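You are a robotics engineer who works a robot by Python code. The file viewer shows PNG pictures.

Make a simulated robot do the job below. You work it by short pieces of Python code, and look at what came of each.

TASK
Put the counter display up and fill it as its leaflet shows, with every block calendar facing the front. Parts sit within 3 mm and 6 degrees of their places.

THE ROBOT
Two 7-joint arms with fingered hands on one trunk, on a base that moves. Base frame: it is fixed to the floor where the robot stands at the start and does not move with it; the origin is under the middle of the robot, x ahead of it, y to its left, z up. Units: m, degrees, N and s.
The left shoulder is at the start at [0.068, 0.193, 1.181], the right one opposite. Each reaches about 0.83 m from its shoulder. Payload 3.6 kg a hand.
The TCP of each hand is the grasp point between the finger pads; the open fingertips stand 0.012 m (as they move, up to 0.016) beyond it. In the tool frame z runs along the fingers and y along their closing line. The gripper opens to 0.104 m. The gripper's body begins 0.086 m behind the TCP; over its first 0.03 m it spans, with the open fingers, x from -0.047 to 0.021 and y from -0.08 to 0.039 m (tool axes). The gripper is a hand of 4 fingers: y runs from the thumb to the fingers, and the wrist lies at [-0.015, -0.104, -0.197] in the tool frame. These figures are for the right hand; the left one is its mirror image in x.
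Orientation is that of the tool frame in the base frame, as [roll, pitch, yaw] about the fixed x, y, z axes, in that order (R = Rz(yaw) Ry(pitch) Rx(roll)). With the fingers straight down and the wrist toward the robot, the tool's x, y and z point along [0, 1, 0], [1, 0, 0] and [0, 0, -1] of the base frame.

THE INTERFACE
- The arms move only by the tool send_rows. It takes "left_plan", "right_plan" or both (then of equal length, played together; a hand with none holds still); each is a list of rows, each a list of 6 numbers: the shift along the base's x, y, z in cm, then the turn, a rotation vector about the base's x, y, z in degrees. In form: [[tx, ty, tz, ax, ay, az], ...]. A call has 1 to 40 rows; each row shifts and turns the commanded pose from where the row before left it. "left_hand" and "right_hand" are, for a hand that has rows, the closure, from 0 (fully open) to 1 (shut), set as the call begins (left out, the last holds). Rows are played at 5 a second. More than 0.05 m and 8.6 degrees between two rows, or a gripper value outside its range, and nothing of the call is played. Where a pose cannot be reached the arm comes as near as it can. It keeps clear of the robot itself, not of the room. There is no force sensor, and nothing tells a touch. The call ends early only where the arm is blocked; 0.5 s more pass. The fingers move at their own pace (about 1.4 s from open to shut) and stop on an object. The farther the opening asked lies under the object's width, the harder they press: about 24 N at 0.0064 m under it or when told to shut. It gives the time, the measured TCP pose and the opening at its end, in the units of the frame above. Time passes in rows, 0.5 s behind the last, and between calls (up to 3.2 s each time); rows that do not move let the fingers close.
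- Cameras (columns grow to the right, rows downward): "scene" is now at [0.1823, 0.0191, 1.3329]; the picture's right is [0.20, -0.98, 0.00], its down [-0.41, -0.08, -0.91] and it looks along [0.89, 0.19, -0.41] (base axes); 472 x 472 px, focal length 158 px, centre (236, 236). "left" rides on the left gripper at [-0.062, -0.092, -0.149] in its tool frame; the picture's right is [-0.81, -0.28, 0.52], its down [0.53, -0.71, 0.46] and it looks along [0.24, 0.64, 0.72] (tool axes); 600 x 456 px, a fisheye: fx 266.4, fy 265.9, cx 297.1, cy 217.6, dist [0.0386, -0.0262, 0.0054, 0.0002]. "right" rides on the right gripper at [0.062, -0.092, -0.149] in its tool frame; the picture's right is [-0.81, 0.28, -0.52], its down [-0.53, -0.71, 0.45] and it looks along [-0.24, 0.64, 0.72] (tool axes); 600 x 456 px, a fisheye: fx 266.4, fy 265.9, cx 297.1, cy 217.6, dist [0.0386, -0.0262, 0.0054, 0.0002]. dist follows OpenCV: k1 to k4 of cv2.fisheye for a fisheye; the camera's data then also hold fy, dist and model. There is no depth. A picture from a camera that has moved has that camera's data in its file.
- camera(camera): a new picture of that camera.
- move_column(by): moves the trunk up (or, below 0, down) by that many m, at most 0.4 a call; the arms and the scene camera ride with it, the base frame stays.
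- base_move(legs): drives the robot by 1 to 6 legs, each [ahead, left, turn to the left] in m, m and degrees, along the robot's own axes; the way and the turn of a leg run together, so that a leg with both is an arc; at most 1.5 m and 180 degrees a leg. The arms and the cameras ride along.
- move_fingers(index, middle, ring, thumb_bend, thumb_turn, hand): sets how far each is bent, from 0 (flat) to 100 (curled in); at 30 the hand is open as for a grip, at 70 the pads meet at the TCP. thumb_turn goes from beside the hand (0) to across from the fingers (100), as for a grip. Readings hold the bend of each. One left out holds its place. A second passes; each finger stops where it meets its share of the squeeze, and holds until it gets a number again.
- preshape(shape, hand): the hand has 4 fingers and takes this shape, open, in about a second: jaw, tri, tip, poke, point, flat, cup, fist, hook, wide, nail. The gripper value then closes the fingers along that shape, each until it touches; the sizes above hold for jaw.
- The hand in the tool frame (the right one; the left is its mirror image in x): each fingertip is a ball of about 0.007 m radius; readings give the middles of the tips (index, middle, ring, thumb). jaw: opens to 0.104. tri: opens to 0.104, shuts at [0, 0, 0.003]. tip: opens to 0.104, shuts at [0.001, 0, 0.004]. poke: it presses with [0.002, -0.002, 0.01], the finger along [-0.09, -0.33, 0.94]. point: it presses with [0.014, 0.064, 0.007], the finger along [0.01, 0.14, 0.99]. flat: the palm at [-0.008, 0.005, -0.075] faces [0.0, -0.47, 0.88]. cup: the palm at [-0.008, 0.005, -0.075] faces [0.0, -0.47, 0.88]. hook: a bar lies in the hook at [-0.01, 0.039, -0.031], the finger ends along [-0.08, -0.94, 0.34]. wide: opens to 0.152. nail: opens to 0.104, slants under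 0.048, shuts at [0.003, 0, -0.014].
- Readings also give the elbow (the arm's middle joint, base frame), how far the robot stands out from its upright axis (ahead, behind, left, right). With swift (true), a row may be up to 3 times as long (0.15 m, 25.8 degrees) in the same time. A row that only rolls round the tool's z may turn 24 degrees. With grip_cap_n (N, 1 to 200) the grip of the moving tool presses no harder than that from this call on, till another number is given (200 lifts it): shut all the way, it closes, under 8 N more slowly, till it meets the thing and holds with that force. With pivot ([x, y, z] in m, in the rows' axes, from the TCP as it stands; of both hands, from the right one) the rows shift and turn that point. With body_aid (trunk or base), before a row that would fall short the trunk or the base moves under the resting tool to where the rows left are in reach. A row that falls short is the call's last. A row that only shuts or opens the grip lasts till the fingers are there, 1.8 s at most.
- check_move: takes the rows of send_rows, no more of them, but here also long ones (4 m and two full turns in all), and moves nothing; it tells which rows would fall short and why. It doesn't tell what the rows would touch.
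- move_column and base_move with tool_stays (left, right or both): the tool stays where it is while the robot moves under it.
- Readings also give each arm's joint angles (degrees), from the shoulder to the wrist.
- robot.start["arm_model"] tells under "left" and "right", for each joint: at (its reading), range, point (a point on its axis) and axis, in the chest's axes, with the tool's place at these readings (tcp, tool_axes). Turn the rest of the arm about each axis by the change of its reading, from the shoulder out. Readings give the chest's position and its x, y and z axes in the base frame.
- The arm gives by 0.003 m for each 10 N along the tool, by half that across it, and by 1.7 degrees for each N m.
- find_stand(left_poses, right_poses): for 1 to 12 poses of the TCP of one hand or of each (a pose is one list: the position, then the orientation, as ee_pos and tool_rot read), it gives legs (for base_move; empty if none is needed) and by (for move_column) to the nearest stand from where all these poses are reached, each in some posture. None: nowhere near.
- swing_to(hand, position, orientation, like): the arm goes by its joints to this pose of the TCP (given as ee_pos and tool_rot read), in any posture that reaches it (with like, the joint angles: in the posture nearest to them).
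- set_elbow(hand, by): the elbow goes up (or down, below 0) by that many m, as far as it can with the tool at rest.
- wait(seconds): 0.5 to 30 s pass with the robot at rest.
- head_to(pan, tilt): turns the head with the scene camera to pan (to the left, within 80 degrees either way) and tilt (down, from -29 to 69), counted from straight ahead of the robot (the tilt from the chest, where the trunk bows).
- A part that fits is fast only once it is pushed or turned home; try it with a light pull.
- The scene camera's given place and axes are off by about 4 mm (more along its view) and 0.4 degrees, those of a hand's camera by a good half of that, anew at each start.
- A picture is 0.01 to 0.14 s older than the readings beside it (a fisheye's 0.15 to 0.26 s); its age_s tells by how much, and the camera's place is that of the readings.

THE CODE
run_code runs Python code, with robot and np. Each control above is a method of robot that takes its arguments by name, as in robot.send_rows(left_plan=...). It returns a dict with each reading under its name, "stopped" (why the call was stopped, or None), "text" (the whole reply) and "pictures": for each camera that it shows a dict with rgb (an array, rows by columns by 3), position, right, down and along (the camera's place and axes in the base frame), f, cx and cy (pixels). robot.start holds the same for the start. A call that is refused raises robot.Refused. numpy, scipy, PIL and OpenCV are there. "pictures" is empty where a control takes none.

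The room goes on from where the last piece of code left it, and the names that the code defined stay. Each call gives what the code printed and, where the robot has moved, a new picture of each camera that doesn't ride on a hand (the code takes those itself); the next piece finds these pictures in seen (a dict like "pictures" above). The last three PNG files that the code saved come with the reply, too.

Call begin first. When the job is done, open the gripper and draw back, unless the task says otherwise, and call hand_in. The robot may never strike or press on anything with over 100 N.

Request:
begin()

```text
The code runs in /workdir/runs/start0.
clock: 0.0
left_ee_pos: [0.3509, 0.4136, 1.0992]
left_tool_rot: [179.9, 0.0, 90.1]
left_gripper_width: 0.1038
left_shape: jaw
left_bend: [30.0, 30.0, 30.0, 30.0, 97.0]
left_fingertips: [[-0.0065, 0.0574, 0.0036], [0.011, 0.0591, 0.0045], [0.0285, 0.0595, 0.0001], [0.0, -0.0593, 0.0018]]
left_joint angles: [-0.2, 70.1, 67.3, 127.6, 84.3, -96.4, 19.0]
left_elbow: [0.038, 0.4944, 1.106]
right_ee_pos: [0.3482, 0.0683, 1.1856]
right_tool_rot: [179.9, -0.1, 90.0]
right_gripper_width: 0.1035
right_shape: jaw
right_bend: [30.0, 30.0, 30.0, 30.0, 97.0]
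right_fingertips: [[0.0054, 0.0584, 0.0036], [-0.0111, 0.0584, 0.0037], [-0.0278, 0.0592, -0.001], [-0.0004, -0.0583, 0.0019]]
right_joint angles: [140.1, 7.3, -66.9, 116.9, -93.5, 115.1, -74.1]
right_elbow: [0.3502, -0.2058, 1.3142]
trunk travel left (down, up): [-0.413, 0.123]
robot x, y, heading: [-0.0043, -0.0012, 0.1]
stands out: [0.427, 0.26, 0.56, 0.277]
chest position: [0.05, 0.0012, 1.1891]
chest axes: [[0.8902, 0.0, -0.4556], [0.0, 1.0, 0.0], [0.4556, 0.0, 0.8902]]
head pan, tilt: [11.8, 24.5]
at 0 s; pictures: scene
```

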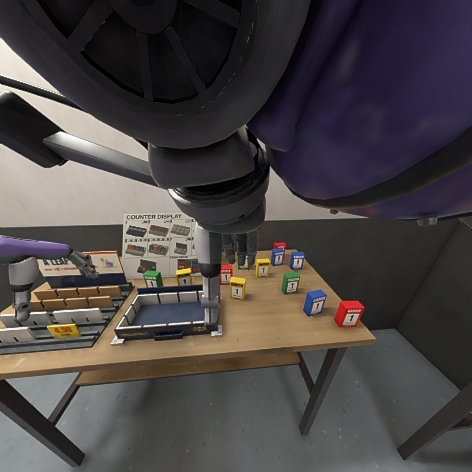

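```python
from PIL import Image
import json
print({k:v for k,v in robot.start.items() if k not in ('pictures','text')})
for c in ['left','right']:
    r=robot.camera(camera=c)
    p=r['pictures'][c]
    Image.fromarray(p['rgb']).resize((1200,912),Image.LANCZOS).save(f'{c}.png')
    print({k:v for k,v in p.items() if k!='rgb'})
p=robot.start['pictures']['scene']
print({k:v for k,v in p.items() if k!='rgb'})
Image.fromarray(p['rgb']).crop((0,180,400,400)).resize((1600,880),Image.LANCZOS).save('s.png')
```

```text
{'stopped': None, 'clock': 0.0, 'left_ee_pos': [0.3509, 0.4136, 1.0992], 'left_tool_rot': [179.9, 0.0, 90.1], 'left_gripper_width': 0.1038, 'left_shape': 'jaw', 'left_bend': [30.0, 30.0, 30.0, 30.0, 97.0], 'left_fingertips': [[-0.0065, 0.0574, 0.0036], [0.011, 0.0591, 0.0045], [0.0285, 0.0595, 0.0001], [0.0, -0.0593, 0.0018]], 'left_joint angles': [-0.2, 70.1, 67.3, 127.6, 84.3, -96.4, 19.0], 'left_elbow': [0.038, 0.4944, 1.106], 'right_ee_pos': [0.3482, 0.0683, 1.1856], 'right_tool_rot': [179.9, -0.1, 90.0], 'right_gripper_width': 0.1035, 'right_shape': 'jaw', 'right_bend': [30.0, 30.0, 30.0, 30.0, 97.0], 'right_fingertips': [[0.0054, 0.0584, 0.0036], [-0.0111, 0.0584, 0.0037], [-0.0278, 0.0592, -0.001], [-0.0004, -0.0583, 0.0019]], 'right_joint angles': [140.1, 7.3, -66.9, 116.9, -93.5, 115.1, -74.1], 'right_elbow': [0.3502, -0.2058, 1.3142], 'trunk travel left (down, up)': [-0.413, 0.123], 'robot x, y, heading': [-0.0043, -0.0012, 0.1], 'stands out': [0.427, 0.26, 0.56, 0.277], 'chest position': [0.05, 0.0012, 1.1891], 'chest axes': [[0.8902, 0.0, -0.4556], [0.0, 1.0, 0.0], [0.4556, 0.0, 0.8902]], 'head pan, tilt': [11.8, 24.5], 'arm_model': {'left': {'at': [-0.24, 70.09, 67.32, 127.57, 84.26, -96.43, 19.02], 'range': [[-66.0, 170.0], [-23.0, 147.0], [-147.0,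 147.0], [2.0, 144.0], [-164.0, 164.0], [-115.0, 115.0], [-172.0, 172.0]], 'point': [[0.02, 0.1246, 0.0], [0.02, 0.1926, 0.0], [0.0199, 0.2806, -0.0319], [0.0309, 0.4951, -0.081], [0.0663, 0.4926, 0.0089], [0.1269, 0.4291, 0.184], [0.1764, 0.429, 0.16]], 'axis': [[0.0, -1.0, 0.0], [1.0, 0.0, -0.0042], [0.0014, -0.9402, 0.3406], [0.9211, -0.1313, -0.3664], [-0.3094, 0.3243, -0.8939], [-0.1428, -0.9452, -0.2934], [-0.8996, 0.0004, 0.4367]], 'slides': [False, False, False, False, False, False, False], 'tcp': [0.3097, 0.414, 0.056], 'tool_axes': [[0.0005, 1.0, 0.0002], [0.8901, -0.0006, 0.4557], [0.4557, 0.0, -0.8901]]}, 'right': {'at': [140.07, 7.3, -66.88, 116.89, -93.53, 115.09, -74.09], 'range': [[-66.0, 170.0], [-23.0, 147.0], [-147.0, 147.0], [2.0, 144.0], [-164.0, 164.0], [-115.0, 115.0], [-172.0, 172.0]], 'point': [[0.02, -0.1246, 0.0], [0.02, -0.1926, 0.0], [0.0796, -0.2045, 0.0712], [0.212, -0.2057, 0.2473], [0.1805, -0.1167, 0.268], [0.0846, 0.0539, 0.2603], [0.1341, 0.0539, 0.2363]], 'axis': [[0.0, -1.0, 0.0], [0.7669, 0.0, -0.6418], [0.6366, -0.1271, 0.7607], [-0.7373, -0.3895, 0.552], [-0.4895, 0.8711, -0.0393], [-0.4192, -0.2746, -0.8654], [0.9, -0.0007, -0.4358]], 'slides': [False, False, False, False, False, False, False], 'tcp': [0.2676, 0.0688, 0.1324], 'tool_axes': [[0.0004, 1.0, -0.0007], [0.8897, 0.0, 0.4565], [0.4565, -0.0008, -0.8897]]}}}
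{'position': array([0.2583, 0.353 , 1.2474]), 'right': array([-0.2753, -0.81  , -0.5177]), 'down': array([-0.7138,  0.5329, -0.4543]), 'along': array([ 0.6439,  0.2444, -0.725 ]), 'f': 266.4, 'cx': 297.1, 'cy': 217.6, 'fy': 265.9, 'dist': array([ 0.0386, -0.0262,  0.0054,  0.0002]), 'model': 'fisheye', 'age_s': 0.185}
{'position': array([0.2564, 0.1306, 1.3333]), 'right': array([ 0.2724, -0.8102,  0.519 ]), 'down': array([-0.7132, -0.5321, -0.4563]), 'along': array([ 0.6458, -0.2458, -0.7228]), 'f': 266.4, 'cx': 297.1, 'cy': 217.6, 'fy': 265.9, 'dist': array([ 0.0386, -0.0262,  0.0054,  0.0002]), 'model': 'fisheye', 'age_s': 0.235}
{'position': array([0.1823, 0.0191, 1.3329]), 'right': array([ 0.2039, -0.979 ,  0.    ]), 'down': array([-0.4056, -0.0845, -0.9101]), 'along': array([ 0.891 ,  0.1856, -0.4143]), 'f': 158.2, 'cx': 236.0, 'cy': 236.0, 'age_s': 0.047}
at 0 s; pictures: left.png, right.png, s.png
```

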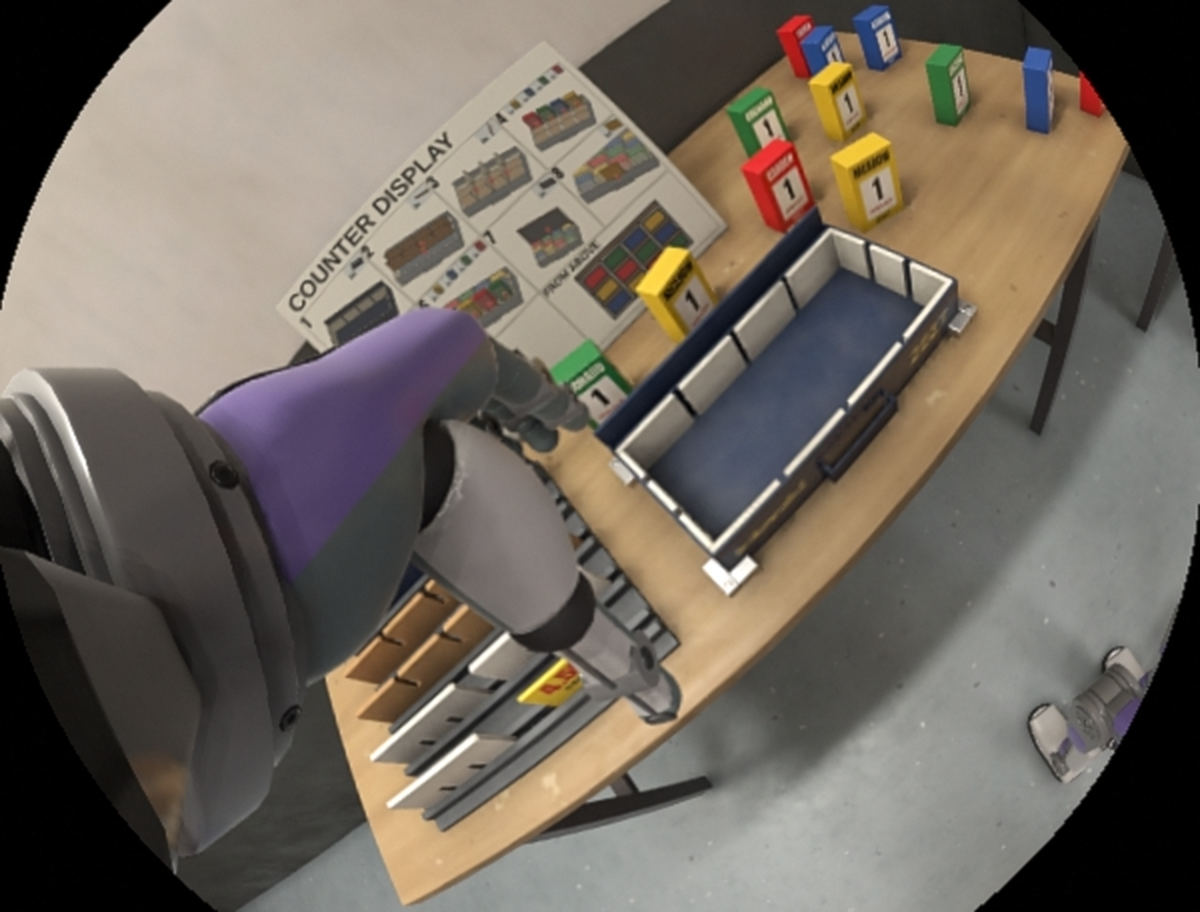

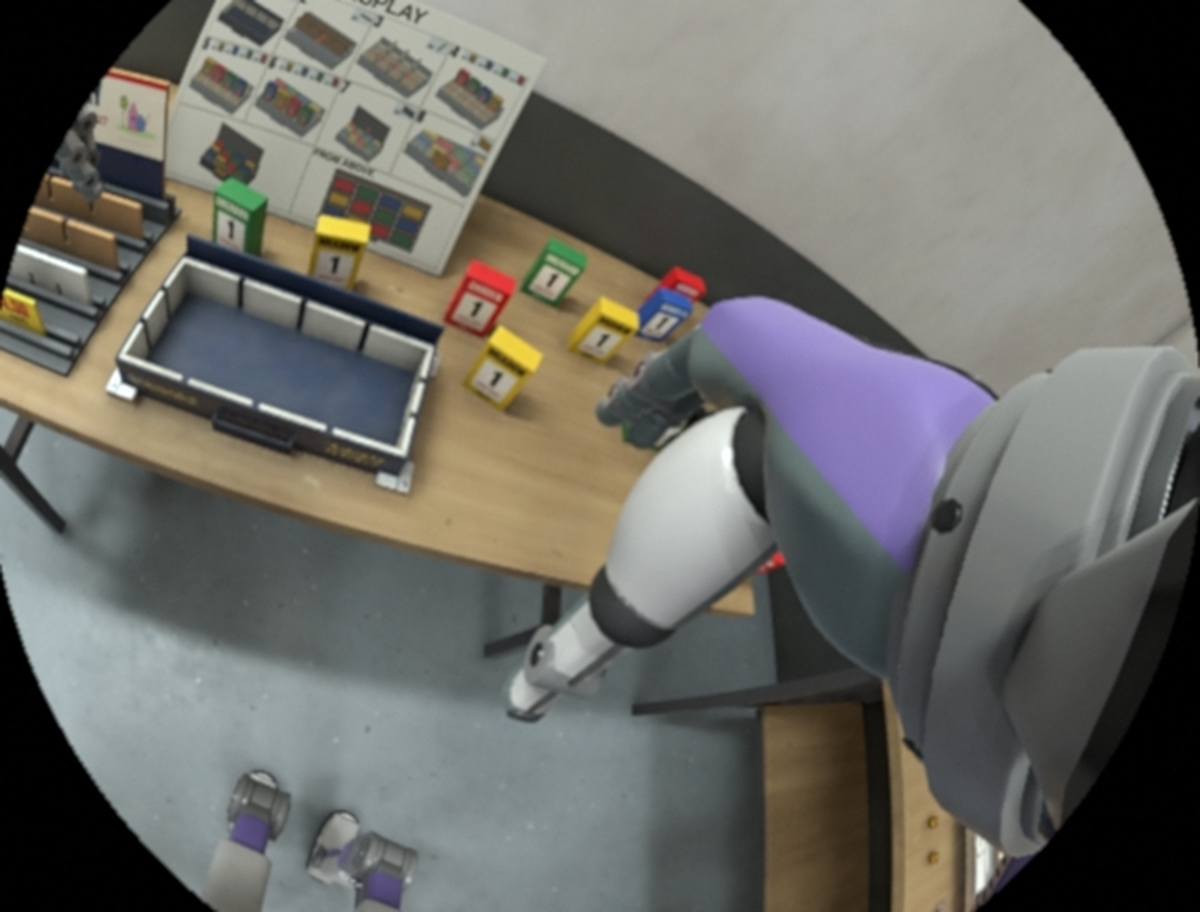

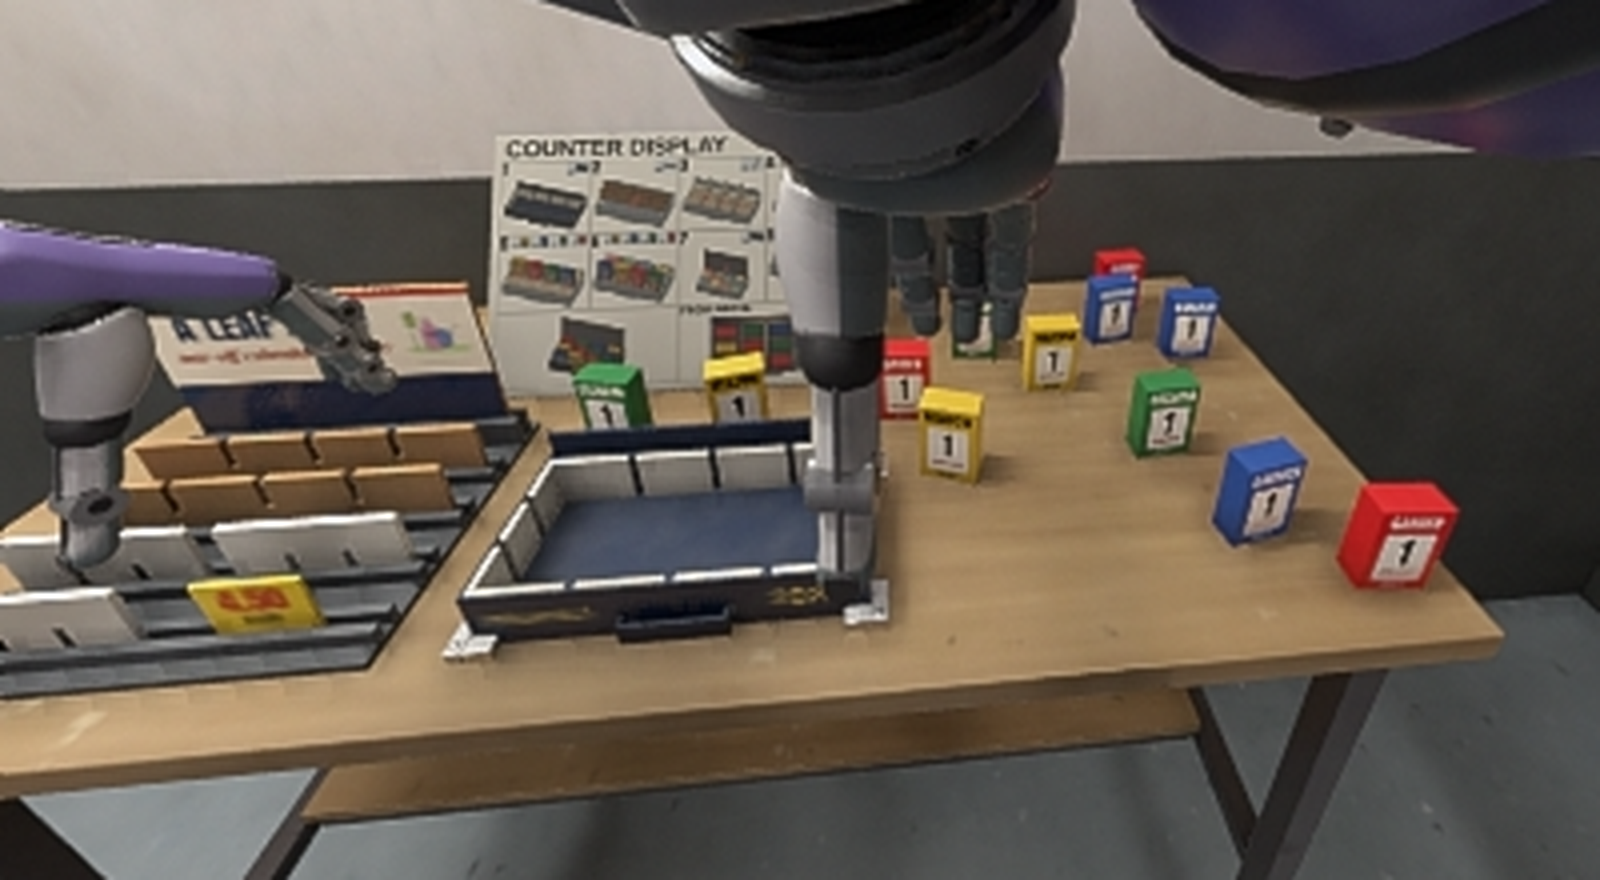

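```python
import cv2, time, pickle
from scipy.spatial.transform import Rotation as Rot
from scipy.optimize import least_squares
from PIL import ImageDraw
np.set_printoptions(precision=4,suppress=True,linewidth=160)
ST=dict(robot.start)
def upd(r):
    for k,v in r.items():
        if k not in('pictures','text'): ST[k]=v
    return r
def Rm(rpy): return Rot.from_euler('xyz',rpy,degrees=True).as_matrix()
def rpy(R): return Rot.from_matrix(R).as_euler('xyz',degrees=True)
def pose(h): return np.array(ST[h+'_ee_pos']),Rm(ST[h+'_tool_rot'])
def Rax(ax,deg):
    ax=np.array(ax,float);return Rot.from_rotvec(ax/np.linalg.norm(ax)*np.radians(deg)).as_matrix()
def Rx(d):return Rax([1,0,0],d)
def Ry(d):return Rax([0,1,0],d)
def Rz(d):return Rax([0,0,1],d)
RD=np.array([[0,1,0],[1,0,0],[0,0,-1.]]).T
PICS={}
def snap(c,name=None):
    r=robot.camera(camera=c); p=r['pictures'][c]; upd(r)
    p=dict(p); p['cam']=c
    if c!='scene': p['tcp']=pose(c)
    PICS[name or c]=p
    return p
def camR(p): return np.array([p['right'],p['down'],p['along']]).T
def proj(p,X):
    X=np.atleast_2d(np.array(X,float)); c=(X-p['position'])@camR(p)
    if p.get('model')=='fisheye':
        r=np.hypot(c[:,0],c[:,1])+1e-12; th=np.arctan2(r,c[:,2]); k=p['dist']
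        td=th*(1+k[0]*th**2+k[1]*th**4+k[2]*th**6+k[3]*th**8)
        return np.stack([p['cx']+p['f']*td*c[:,0]/r,p['cy']+p['fy']*td*c[:,1]/r],1)
    z=np.maximum(c[:,2],1e-6)
    return np.stack([p['cx']+p['f']*c[:,0]/z,p['cy']+p['f']*c[:,1]/z],1)
def ray(p,uv):
    u,v=uv
    if p.get('model')=='fisheye':
        x=(u-p['cx'])/p['f'];y=(v-p['cy'])/p['fy'];td=np.hypot(x,y)+1e-12;th=td;k=p['dist']
        for i in range(20):
            th=td/(1+k[0]*th**2+k[1]*th**4+k[2]*th**6+k[3]*th**8)
        d=np.array([np.sin(th)*x/td,np.sin(th)*y/td,np.cos(th)])
    else:
        d=np.array([(u-p['cx'])/p['f'],(v-p['cy'])/p['f'],1]);d/=np.linalg.norm(d)
    return camR(p)@d
def onz(p,uv,z):
    d=ray(p,uv);return p['position']+d*(z-p['position'][2])/d[2]
def tri(obs):
    A=np.zeros((3,3));b=np.zeros(3)
    for p,uv in obs:
        d=ray(p,uv);M=np.eye(3)-np.outer(d,d);A+=M;b+=M@p['position']
    X=np.linalg.solve(A,b)
    return X,[np.round(proj(p,X)[0]-uv,1).tolist() for p,uv in obs]
def vview(p,target,fov=50,size=(1200,900),up=(0,0,1)):
    # virtual pinhole view looking at target
    a=np.array(target,float)-p['position'];a/=np.linalg.norm(a)
    r=np.cross(a,up);r/=np.linalg.norm(r);d=np.cross(a,r)
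    f=size[0]/2/np.tan(np.radians(fov/2))
    u,v=np.meshgrid(np.arange(size[0]),np.arange(size[1]))
    D=((u-size[0]/2)/f)[...,None]*r+((v-size[1]/2)/f)[...,None]*d+a
    uv=proj(p,p['position']+D.reshape(-1,3)).reshape(size[1],size[0],2).astype(np.float32)
    im=cv2.remap(p['rgb'],uv[...,0],uv[...,1],cv2.INTER_CUBIC)
    return dict(rgb=im,position=p['position'],right=r,down=d,along=a,f=f,cx=size[0]/2,cy=size[1]/2)
def save(p,name,scale=1):
    im=Image.fromarray(p['rgb'] if isinstance(p,dict) else p)
    if scale!=1: im=im.resize((int(im.width*scale),int(im.height*scale)),Image.LANCZOS)
    im.save(name+'.png')
L0=snap('left','L0');R0=snap('right','R0');S0=robot.start['pictures']['scene']
def h(u,v): return ((u+.5)/2-.5,(v+.5)/2-.5)
def q(u,v): return ((u+.5)/4-.5,(v+.5)/4-.5+180)
print('tray FL top',tri([(L0,h(718,552)),(R0,h(118,358)),(S0,q(460,601))]))
print('tray FR top',tri([(L0,h(957,281)),(R0,h(408,455))]))
print('rack FR',tri([(L0,h(679,643)),(R0,h(67,375)),(S0,q(371,667))]))
print('leaflet TR',tri([(L0,h(545,41)),(R0,h(546,58))]))
print('leaflet BR',tri([(L0,h(727,229)),(R0,h(440,276))]))
print('leaflet TL',tri([(L0,h(277,307)),(S0,q(497,135))]))
print('table FR',tri([(R0,h(752,598)),(S0,q(1503,632))]))
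```

```text
tray FL top (array([0.4063, 0.4149, 0.908 ]), [[-0.2, 0.8], [-0.7, 1.6], [1.0, -1.4]])
tray FR top (array([0.4916, 0.1434, 0.907 ]), [[-1.3, -1.4], [-0.7, 1.5]])
rack FR (array([0.3777, 0.4831, 0.8543]), [[-0.3, 0.3], [-0.3, 1.1], [0.7, -1.0]])
leaflet TR (array([0.8955, 0.2838, 1.1254]), [[-0.7, -0.5], [-0.3, 0.7]])
leaflet BR (array([0.7658, 0.2411, 0.855 ]), [[-0.4, -0.4], [-0.2, 0.5]])
leaflet TL (array([0.7799, 0.6818, 1.1227]), [[0.4, 0.1], [-0.2, -0.2]])
table FR (array([ 0.6482, -0.3987,  0.7685]), [[-1.5, 1.4], [0.2, -1.9]])
at 0 s; pictures: none, as the robot has not moved
```

```python
def ortho(p,z,xr,yr,res=0.001,T=None):
    # image up = +x, left=+y in frame T (R,t) 
    xs=np.arange(xr[1],xr[0],-res);ys=np.arange(yr[1],yr[0],-res)
    Y,X=np.meshgrid(ys,xs);P=np.stack([X,Y,np.full_like(X,z)],-1).reshape(-1,3)
    if T is not None: P=P@T[0].T+T[1]
    uv=proj(p,P).reshape(len(xs),len(ys),2).astype(np.float32)
    return cv2.remap(p['rgb'],uv[...,0],uv[...,1],cv2.INTER_CUBIC)
def grid(im,xr,yr,res,step=0.1):
    I=Image.fromarray(im);d=ImageDraw.Draw(I)
    for x in np.arange(np.ceil(xr[0]/step)*step,xr[1],step):
        v=(xr[1]-x)/res;d.line([(0,v),(15,v)],fill=(255,0,255));d.text((16,v-5),f'{x:.2f}',fill=(255,0,255))
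        for y in np.arange(np.ceil(yr[0]/step)*step,yr[1],step):
            u=(yr[1]-y)/res;d.line([(u-3,v),(u+3,v)],fill=(255,0,255));d.line([(u,v-3),(u,v+3)],fill=(255,0,255))
    for y in np.arange(np.ceil(yr[0]/step)*step,yr[1],step):
        u=(yr[1]-y)/res;d.line([(u,0),(u,15)],fill=(255,0,255));d.text((u-10,16),f'{y:.2f}',fill=(255,0,255))
    return np.array(I)
xr=(0.1,1.1);yr=(-0.45,1.05)
save(grid(ortho(S0,0.85,xr,yr),xr,yr,0.001),'a')
save(grid(ortho(L0,0.85,xr,yr),xr,yr,0.001),'b')
save(vview(R0,[0.79,0.44,0.99],fov=50),'c')
```

```text
at 0 s; pictures: a.png, b.png, c.png
```

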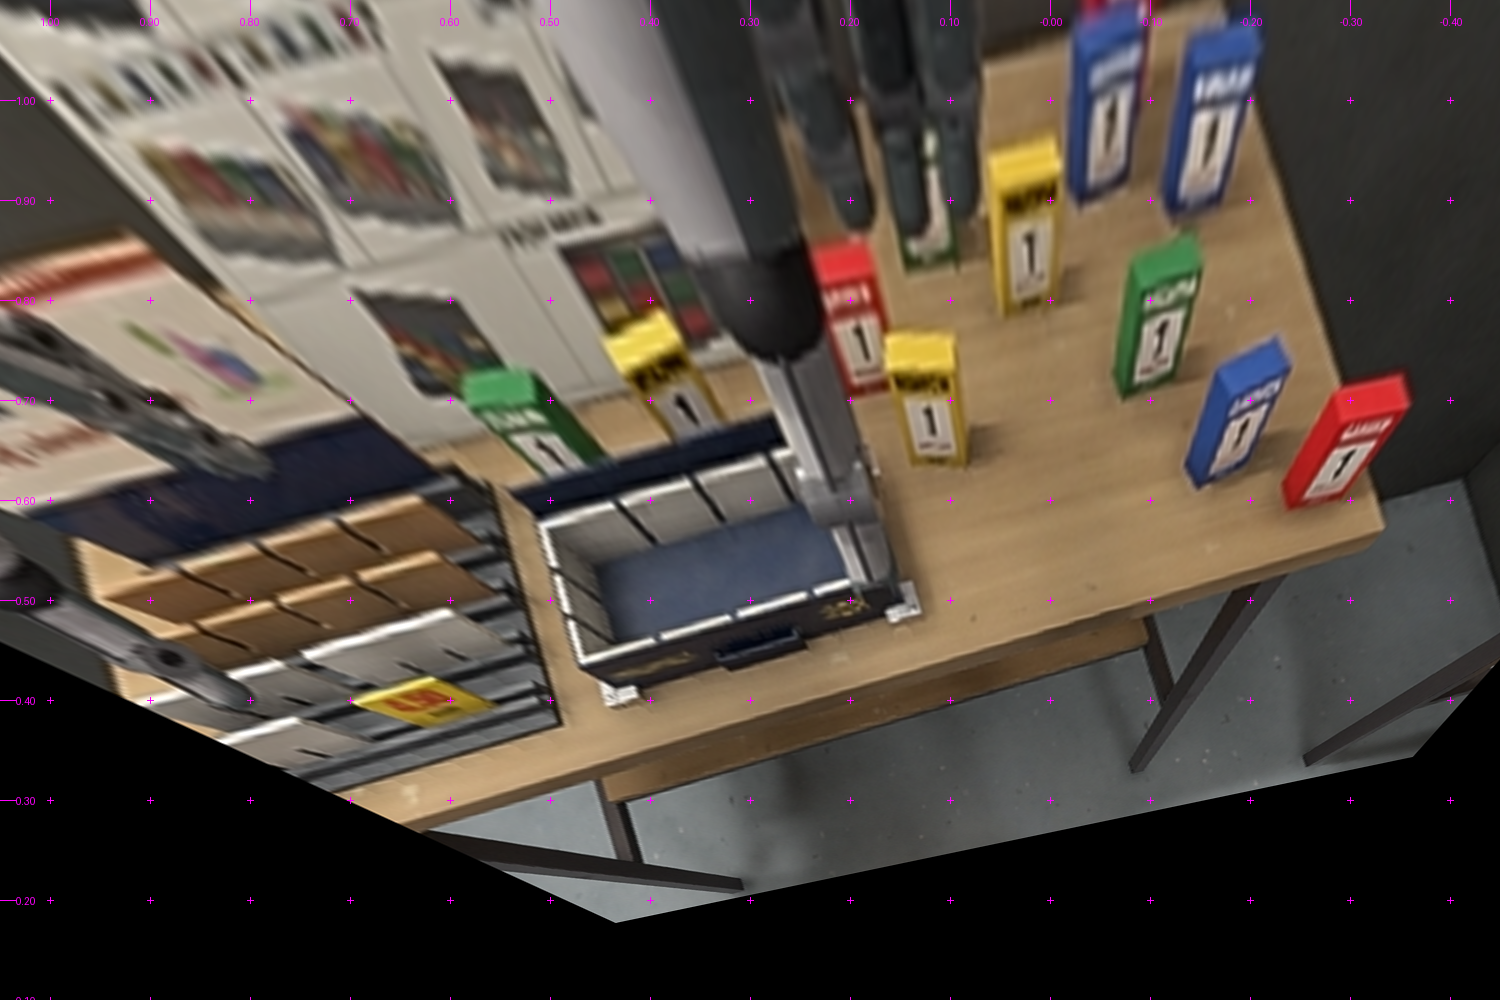

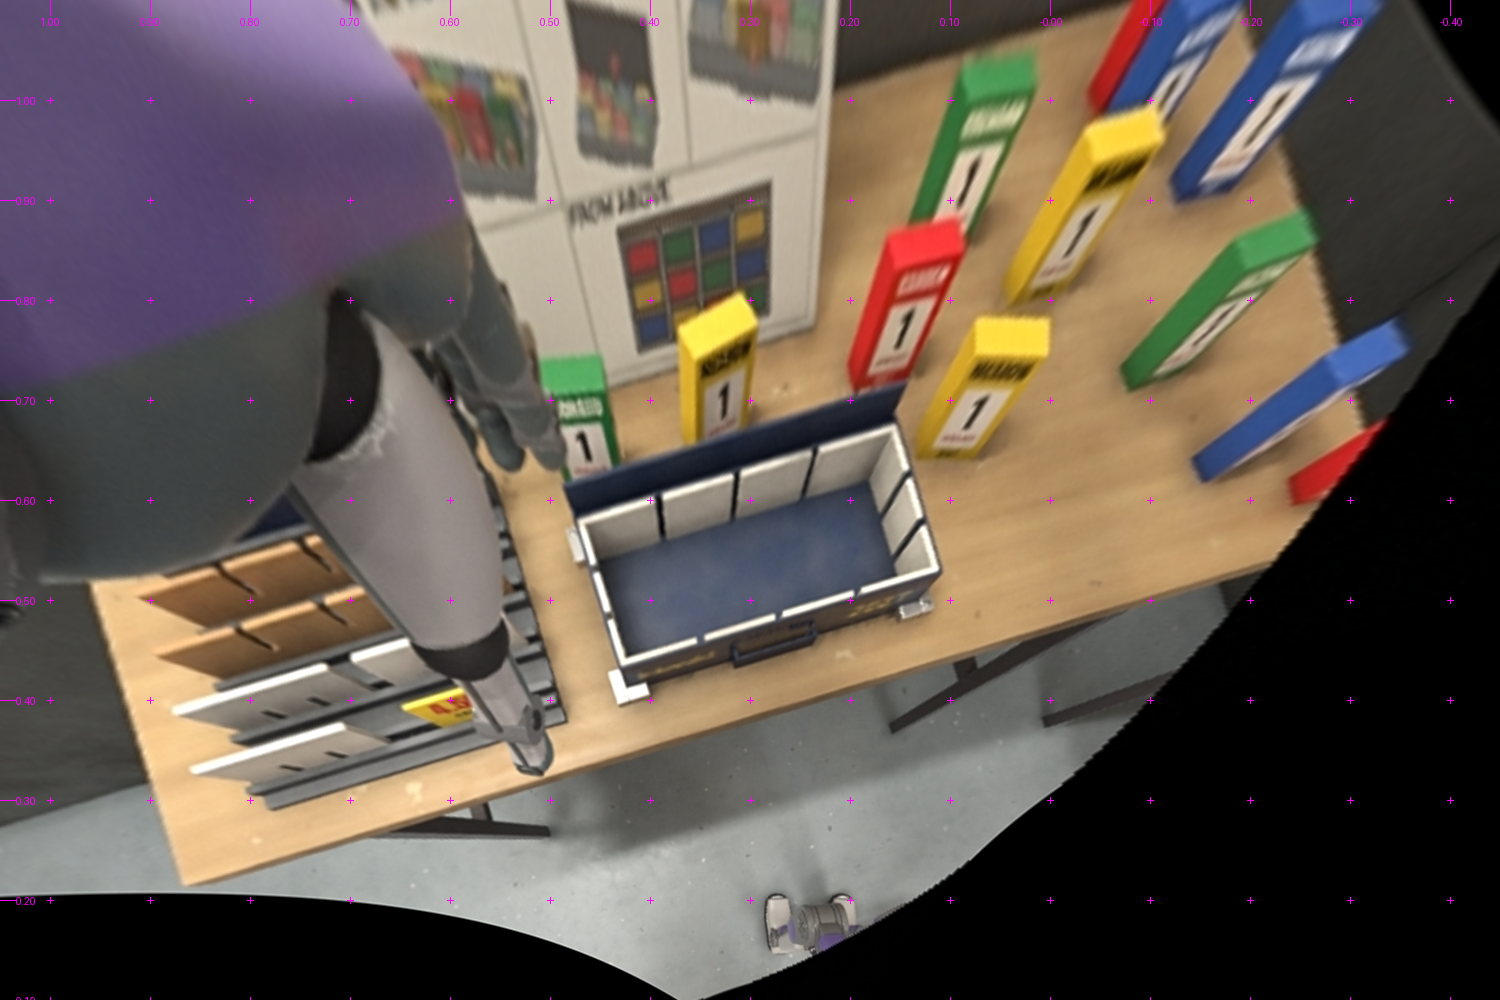

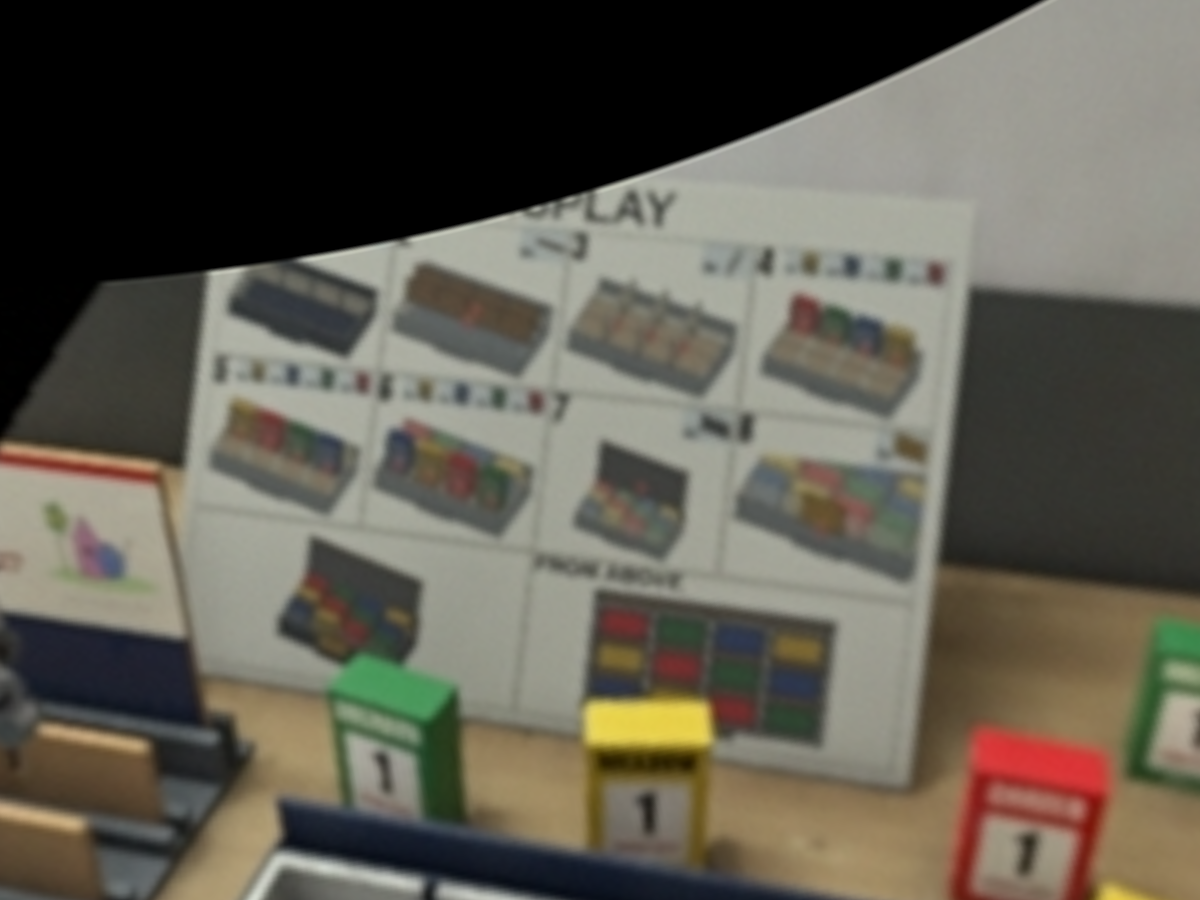

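```python
AM=robot.start['arm_model']
def chest(): return np.array(ST['chest position']),np.array(ST['chest axes']).T
def fk(h,qq,full=False):
    m=AM[h];R=np.eye(3);t=np.zeros(3);pts=[]
    for i in range(7):
        a=np.array(m['axis'][i]);a=a/np.linalg.norm(a);p=np.array(m['point'][i])
        pts.append(R@p+t)
        Ri=Rot.from_rotvec(a*np.radians(qq[i]-m['at'][i])).as_matrix()
        t=R@(p-Ri@p)+t;R=R@Ri
    P=R@np.array(m['tcp'])+t;Rt=R@np.array(m['tool_axes']).T
    return (P,Rt,np.array(pts)) if full else (P,Rt)
def fkw(h,qq,ch=None):
    c,C=ch or chest();P,R=fk(h,qq);return c+C@P,C@R
for hh in['left','right']:
    P,R=fkw(hh,ST[hh+'_joint angles']);print(P,rpy(R),ST[hh+'_ee_pos'])
print(fkw('right',[-0.2,70.1,-67.3,127.6,-84.3,96.4,-19]))
def show(r=None):
    if r is not None and r.get('stopped'): print('STOPPED',r['stopped'])
    for k in ['left','right']:
        print(k,ST[k+'_ee_pos'],ST[k+'_tool_rot'],'w',ST[k+'_gripper_width'],'q',ST[k+'_joint angles'],'el',ST[k+'_elbow'])
    print('base',ST['robot x, y, heading'],'chest',ST['chest position'],ST['chest axes'][0],'trav',ST['trunk travel left (down, up)'],'out',ST['stands out'],'t',ST['clock'])
r=upd(robot.swing_to(hand='right',position=[0.35,-0.30,1.13],orientation=[180,0,90],like=[-0.2,70.1,-67.3,127.6,-84.3,96.4,-19]));show(r)
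r=upd(robot.move_column(by=0.1));show(r)
print(r['text'])
```

```text
[0.3513 0.4149 1.098 ] [179.9518  -0.0009  89.8864] [0.3509, 0.4136, 1.0992]
[0.3485 0.0699 1.185 ] [179.9331   0.0956  90.0072] [0.3482, 0.0683, 1.1856]
(array([-0.1878, -0.2038,  0.9017]), array([[-0.2588, -0.6047, -0.7533],
       [-0.2356, -0.7168,  0.6563],
       [-0.9368,  0.3473,  0.043 ]]))
left [0.3508, 0.4135, 1.0989] [179.9, 0.0, 90.1] w 0.1038 q [-0.8, 70.0, 67.4, 127.6, 84.2, -96.1, 19.0] el [0.0381, 0.4964, 1.1055]
right [0.3502, -0.2991, 1.1285] [-180.0, 0.1, 90.0] w 0.1035 q [111.6, 94.3, -46.9, 140.2, -87.5, 88.4, -133.0] el [0.0693, -0.5056, 1.2054]
base [-0.0043, -0.0012, 0.1] chest [0.0501, 0.0004, 1.1911] [0.8911, 0.0, -0.4539] trav [-0.413, 0.123] out [0.427, 0.26, 0.56, 0.573] t 3.2
left [0.3517, 0.4145, 1.1959] [-180.0, 0.1, 90.1] w 0.1038 q [10.0, 69.6, 40.7, 122.2, 76.5, -97.7, 18.2] el [0.0412, 0.4926, 1.2015]
right [0.3507, -0.3, 1.2274] [-179.9, -0.1, 90.2] w 0.1039 q [69.3, 84.8, -23.4, 134.2, -95.8, 90.9, -134.0] el [0.0724, -0.5033, 1.2891]
base [-0.0043, -0.0012, 0.1] chest [0.0041, 0.0, 1.2955] [0.9762, 0.0, -0.2168] trav [-0.513, 0.023] out [0.427, 0.26, 0.56, 0.572] t 4.9
clock: 4.9
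left_ee_pos: [0.3517, 0.4145, 1.1959]
left_tool_rot: [-180.0, 0.1, 90.1]
left_gripper_width: 0.1038
left_shape: jaw
left_bend: [30.0, 30.0, 30.0, 30.0, 97.0]
left_fingertips: [[-0.0065, 0.0574, 0.0036], [0.011, 0.0591, 0.0045], [0.0285, 0.0595, 0.0001], [0.0, -0.0593, 0.0018]]
left_joint angles: [10.0, 69.6, 40.7, 122.2, 76.5, -97.7, 18.2]
left_elbow: [0.0412, 0.4926, 1.2015]
right_ee_pos: [0.3507, -0.3, 1.2274]
right_tool_rot: [-179.9, -0.1, 90.2]
right_gripper_width: 0.1039
right_shape: jaw
right_bend: [30.0, 30.0, 30.0, 30.0, 97.0]
right_fingertips: [[0.0054, 0.0584, 0.0036], [-0.0111, 0.0584, 0.0037], [-0.0278, 0.0592, -0.001], [-0.0004, -0.0583, 0.0019]]
right_joint angles: [69.3, 84.8, -23.4, 134.2, -95.8, 90.9, -134.0]
right_elbow: [0.0724, -0.5033, 1.2891]
trunk travel left (down, up): [-0.513, 0.023]
robot x, y, heading: [-0.0043, -0.0012, 0.1]
stands out: [0.427, 0.26, 0.56, 0.572]
chest position: [0.0041, 0.0, 1.2955]
chest axes: [[0.9762, 0.0, -0.2168], [0.0, 1.0, -0.0001], [0.2168, 0.0001, 0.9762]]
head pan, tilt: [11.8, 24.5]
at 5 s; pictures: scene
```

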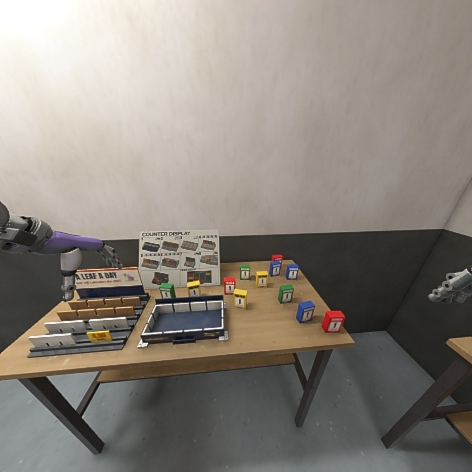

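```python
S1=dict(seen['scene']);L1=snap('left','L1');R1=snap('right','R1')
print(fkw('right',[10.0, 69.6, 40.7, 122.2, 76.5, -97.7, 18.2]))
r=upd(robot.base_move(legs=[[0,0,16.4],[0.12,0.13,0]]));show(r)
r=upd(robot.head_to(pan=0,tilt=35));show(r)
```

```text
(array([ 0.3513, -0.4145,  1.1966]), array([[ 0.0007,  1.    , -0.0006],
       [ 1.    , -0.0007,  0.0028],
       [ 0.0028, -0.0006, -1.    ]]))
left [0.3001, 0.6549, 1.1983] [179.8, 0.1, 106.4] w 0.1038 q [10.1, 69.8, 40.7, 122.3, 76.5, -97.6, 18.3] el [-0.0201, 0.64, 1.1988]
right [0.4989, -0.0319, 1.2302] [179.8, -0.1, 106.4] w 0.1039 q [69.4, 85.2, -23.3, 134.3, -95.6, 90.7, -134.0] el [0.289, -0.3059, 1.2932]
base [0.0816, 0.1574, 16.5] chest [0.0814, 0.1584, 1.2956] [0.9365, 0.2755, -0.217] trav [-0.513, 0.023] out [0.428, 0.26, 0.561, 0.571] t 8.1
left [0.2998, 0.6545, 1.1987] [179.8, 0.1, 106.4] w 0.1038 q [10.1, 69.8, 40.7, 122.3, 76.6, -97.6, 18.3] el [-0.0201, 0.64, 1.1988]
right [0.4987, -0.0322, 1.2303] [179.8, -0.1, 106.4] w 0.1039 q [69.4, 85.2, -23.3, 134.3, -95.6, 90.7, -134.0] el [0.289, -0.3059, 1.2932]
base [0.0817, 0.1576, 16.5] chest [0.0812, 0.158, 1.2957] [0.9366, 0.2756, -0.2166] trav [-0.513, 0.023] out [0.427, 0.26, 0.561, 0.572] t 9.2
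at 9 s; pictures: scene
```

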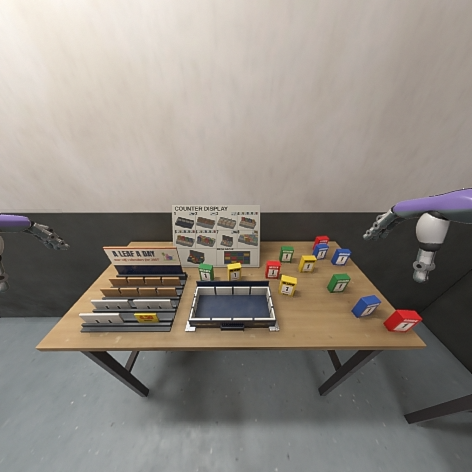

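```python
RW=Rz(16.5)   # W -> base
def pose(h): return RW.T@np.array(ST[h+'_ee_pos']),RW.T@Rm(ST[h+'_tool_rot'])
def chest(): return RW.T@np.array(ST['chest position']),RW.T@np.array(ST['chest axes']).T
def basep():
    b=ST['robot x, y, heading'];p=RW.T@np.array([b[0],b[1],0]);return np.array([p[0],p[1],b[2]-16.5])
def toW(p):
    p=dict(p)
    for k in['position','right','down','along']: p[k]=RW.T@np.array(p[k])
    return p
def snap(c,name=None):
    r=robot.camera(camera=c); p=toW(r['pictures'][c]); upd(r); p['cam']=c;p['st']=dict(ST)
    if c!='scene': p['tcp']=pose(c)
    PICS[name or c]=p
    return p
for n_,p_ in dict(L0=L0,R0=R0,S0=S0,L1=L1,R1=R1,S1=S1).items():
    p_=toW(p_)
    if 'tcp' in p_: p_['tcp']=(RW.T@p_['tcp'][0],RW.T@p_['tcp'][1])
    PICS[n_]=p_
def rv(R): return np.degrees(Rot.from_matrix(R).as_rotvec())
def show(r=None,hs=('left','right')):
    if r is not None and r.get('stopped'): print('STOPPED',r['stopped'])
    for k in hs:
        P,R=pose(k)
        print(k,P,'rot',np.round(rv(R@RD.T),1),'w',ST[k+'_gripper_width'],'q',ST[k+'_joint angles'],'el',np.round(RW.T@ST[k+'_elbow'],2))
    print('base',basep(),'chest',chest()[0],'t',ST['clock'])
def mkrows(P0,R0,wps,step=0.03,astep=7):
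    rows=[]
    for P,R in wps:
        P=np.array(P,float);R=R0 if R is None else R
        d=P-P0;a=rv(R@R0.T)
        n=max(1,int(np.ceil(max(np.linalg.norm(d)/step,np.linalg.norm(a)/astep)-1e-6)))
        rows+=[[float(x) for x in np.r_[RW@d*100/n,RW@a/n]]]*n
        P0,R0=P,R
    return rows
def send(h,rows,g=None,**kw):
    r=None
    for i in range(0,len(rows),40):
        a={h+'_plan':rows[i:i+40]}
        if g is not None:a[h+'_hand']=g
        r=upd(robot.send_rows(**a,**kw))
        if r.get('stopped'): print('STOPPED:',r['stopped']);break
    return r
def go(h,P,R=None,step=0.03,astep=7,g=None,**kw):
    P0,R0=pose(h)
    return send(h,mkrows(P0,R0,[(P,R)],step,astep),g,**kw)
def chk(h,wps):
    P0,R0=pose(h);rows=mkrows(P0,R0,wps,0.045,8)
    r=robot.check_move(**{h+'_plan':rows[:40]});return r['text']
show()
print(chk('left',[([0.74,0.38,1.06],RD)]))
print(chk('right',[([0.74,0.0,1.06],RD)]))
```

```text
left [0.4733 0.5424 1.1987] rot [-0.1 -0.2 -0.1] w 0.1038 q [10.1, 69.8, 40.7, 122.3, 76.6, -97.6, 18.3] el [0.16 0.62 1.2 ]
right [ 0.469  -0.1725  1.2303] rot [ 0.1 -0.2 -0.1] w 0.1039 q [69.4, 85.2, -23.3, 134.3, -95.6, 90.7, -134.0] el [ 0.19 -0.38  1.29]
base [0.1231 0.1279 0.    ] chest [0.1227 0.1284 1.2957] t 9.2
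every row is in reach
left fingertips at the last pose, as now bent (base frame): [[0.658, 0.584, 1.057], [0.654, 0.601, 1.056], [0.65, 0.618, 1.06], [0.544, 0.557, 1.058]]
every row is in reach
right fingertips at the last pose, as now bent (base frame): [[0.764, 0.232, 1.057], [0.769, 0.216, 1.056], [0.774, 0.2, 1.06], [0.653, 0.193, 1.058]]
at 9 s; pictures: scene
```

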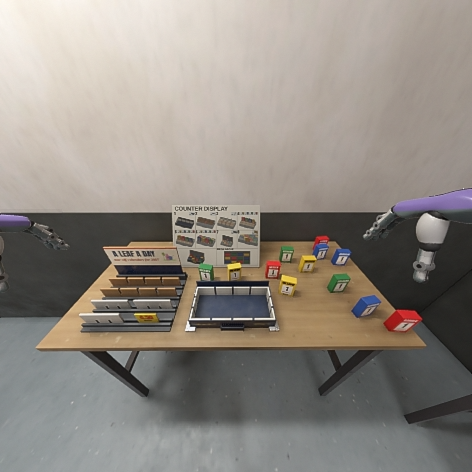

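```python
S2=snap('scene','S2')
print('hdr TR',tri([(S2,(175,247)),(PICS['R0'],h(168,78)),(PICS['S0'],q(466,283))]))
r=go('left',[0.72,0.38,1.13],Ry(-20)@RD);show(r)
p=snap('left','L2');save(p,'a',2)
save(vview(p,[0.87,0.223,0.99],fov=80,size=(1600,1200)),'b')
```

```text
hdr TR (array([0.7169, 0.3617, 1.0484]), [[0.4, -1.2], [-1.0, 3.0], [-0.7, -0.4]])
left [0.7186 0.3786 1.1301] rot [  0.2 -19.9  -0.1] w 0.1039 q [-43.0, 131.4, 39.3, 103.3, 39.3, -35.6, 89.5] el [0.34 0.54 1.4 ]
right [ 0.4689 -0.1716  1.2302] rot [ 0.1 -0.3 -0.1] w 0.1039 q [69.2, 85.2, -23.5, 134.3, -95.8, 90.5, -134.0] el [ 0.19 -0.37  1.29]
base [0.1231 0.1279 0.    ] chest [0.1234 0.1294 1.2975] t 11.9
at 12 s; pictures: scene, a.png, b.png
```

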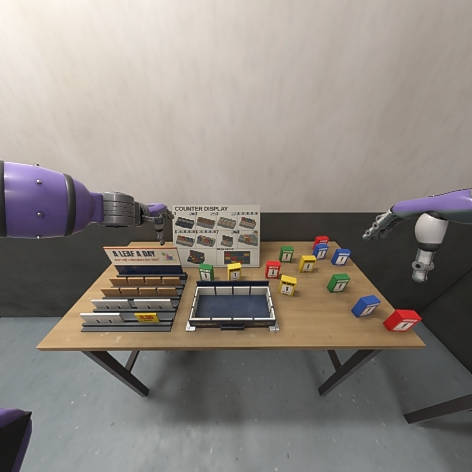

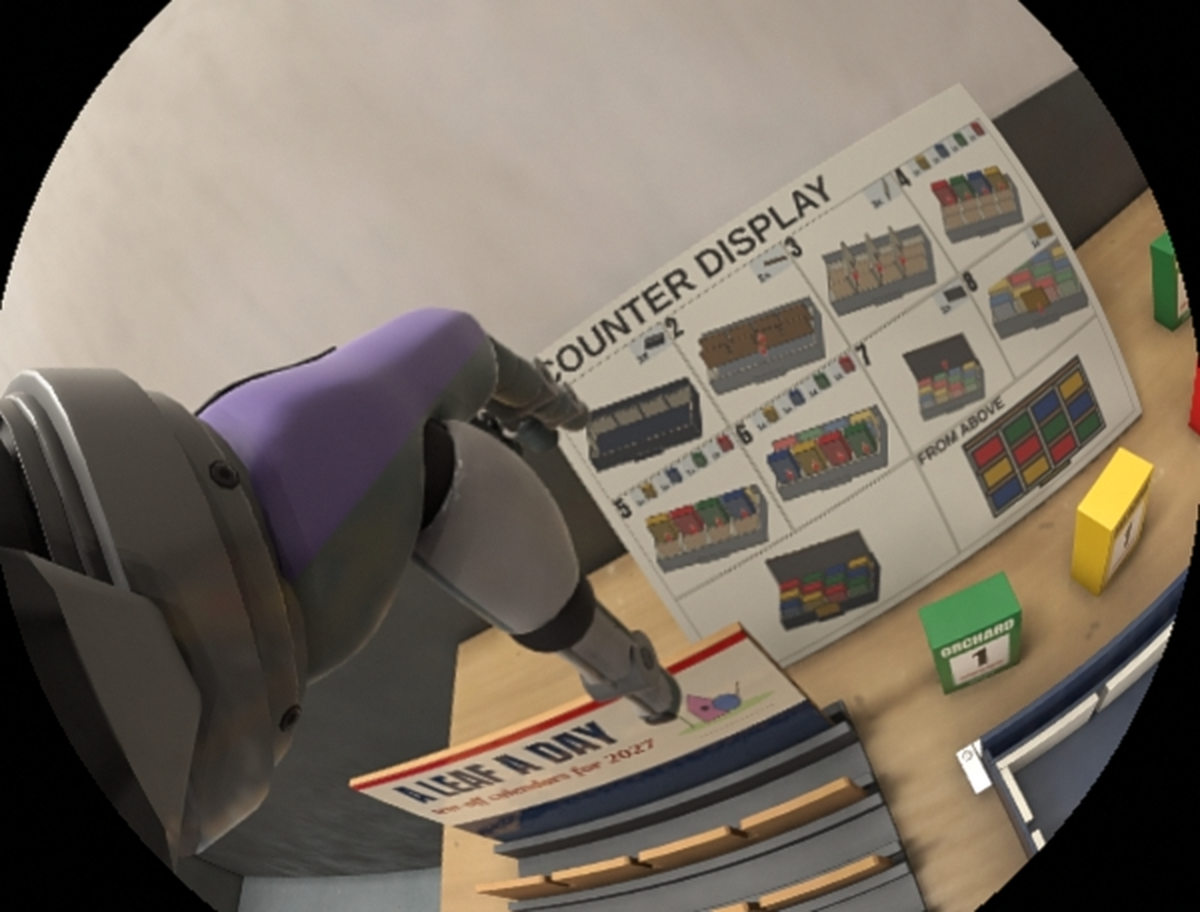

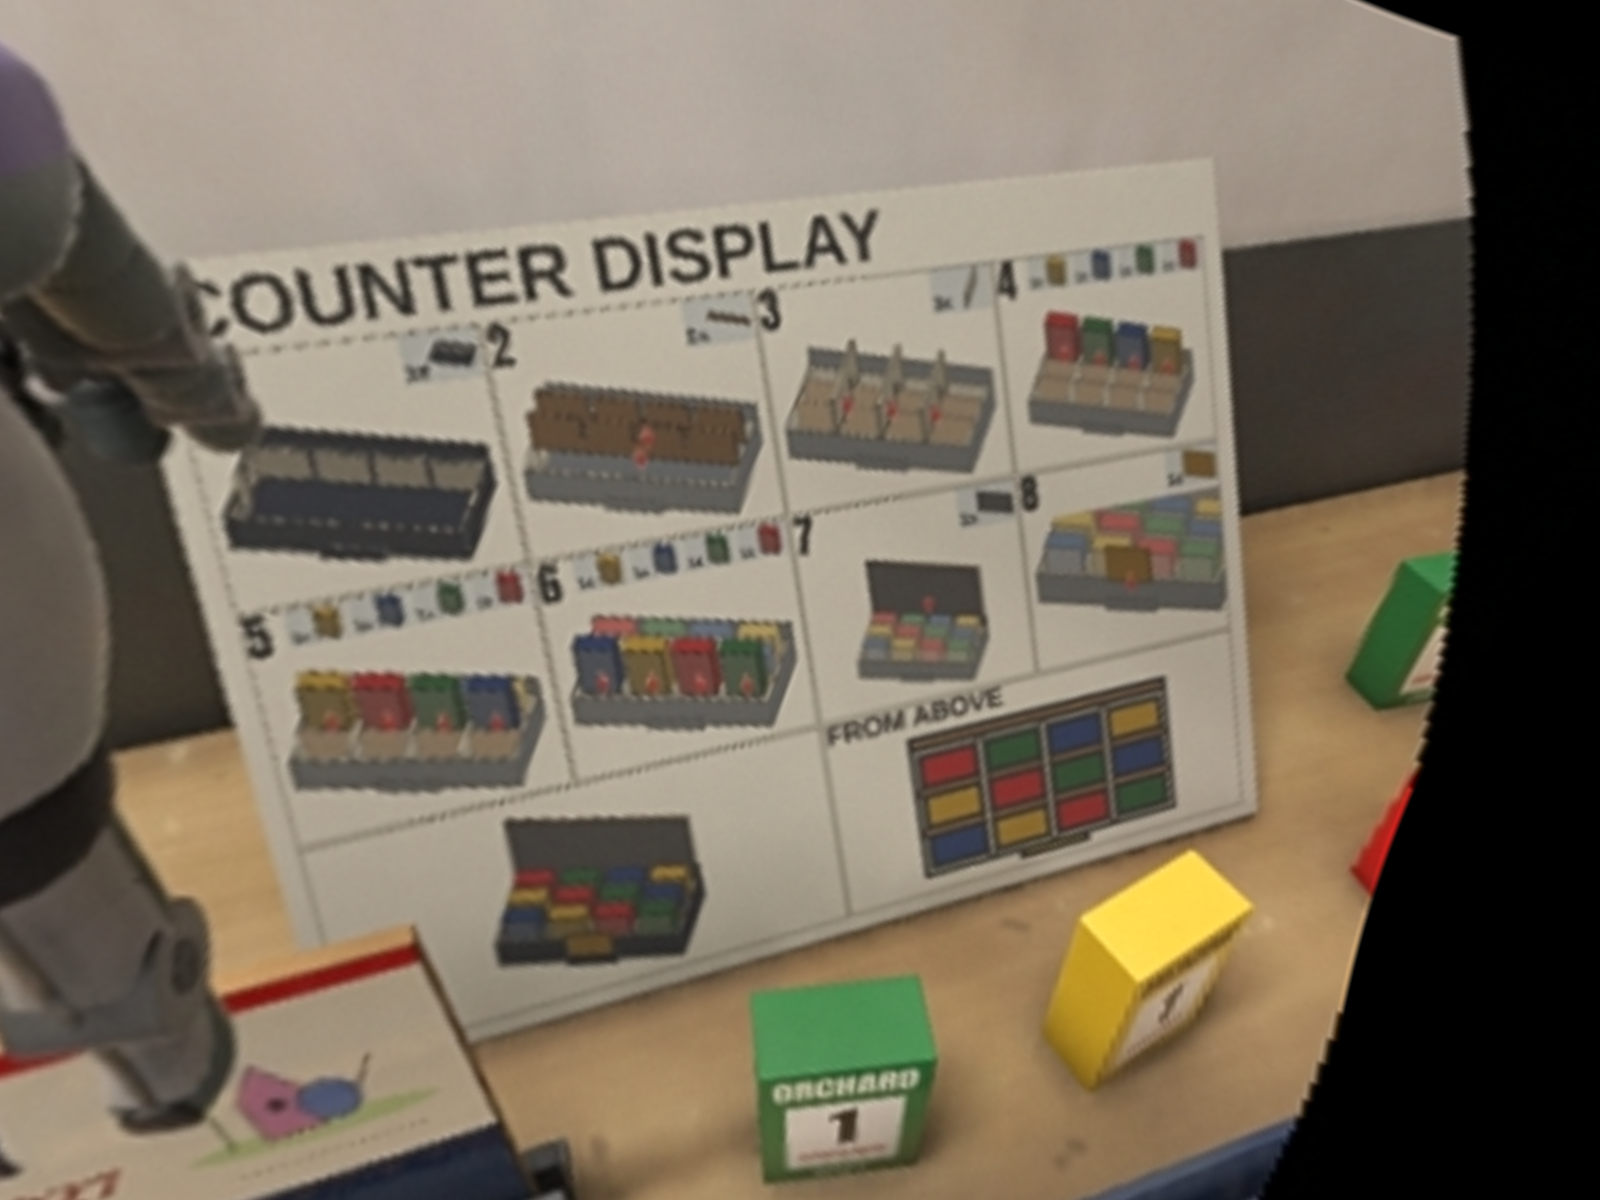

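```python
r=go('left',[0.62,0.30,1.13],RD)
r=go('left',[0.62,0.26,1.03],RD);show(r,['left'])
p=snap('left','L3');save(p,'a',2)
save(vview(p,[0.575,0.13,0.88],fov=80,size=(1600,1200),up=(1,0,0)),'b')
```

```text
left [0.6221 0.2589 1.0295] rot [-0.3  0.2  0.3] w 0.1039 q [-54.0, 143.5, 47.6, 112.4, 53.5, -51.0, 94.1] el [0.39 0.49 1.38]
base [0.1231 0.1279 0.    ] chest [0.1238 0.1281 1.2955] t 14.6
at 15 s; pictures: scene, a.png, b.png
```

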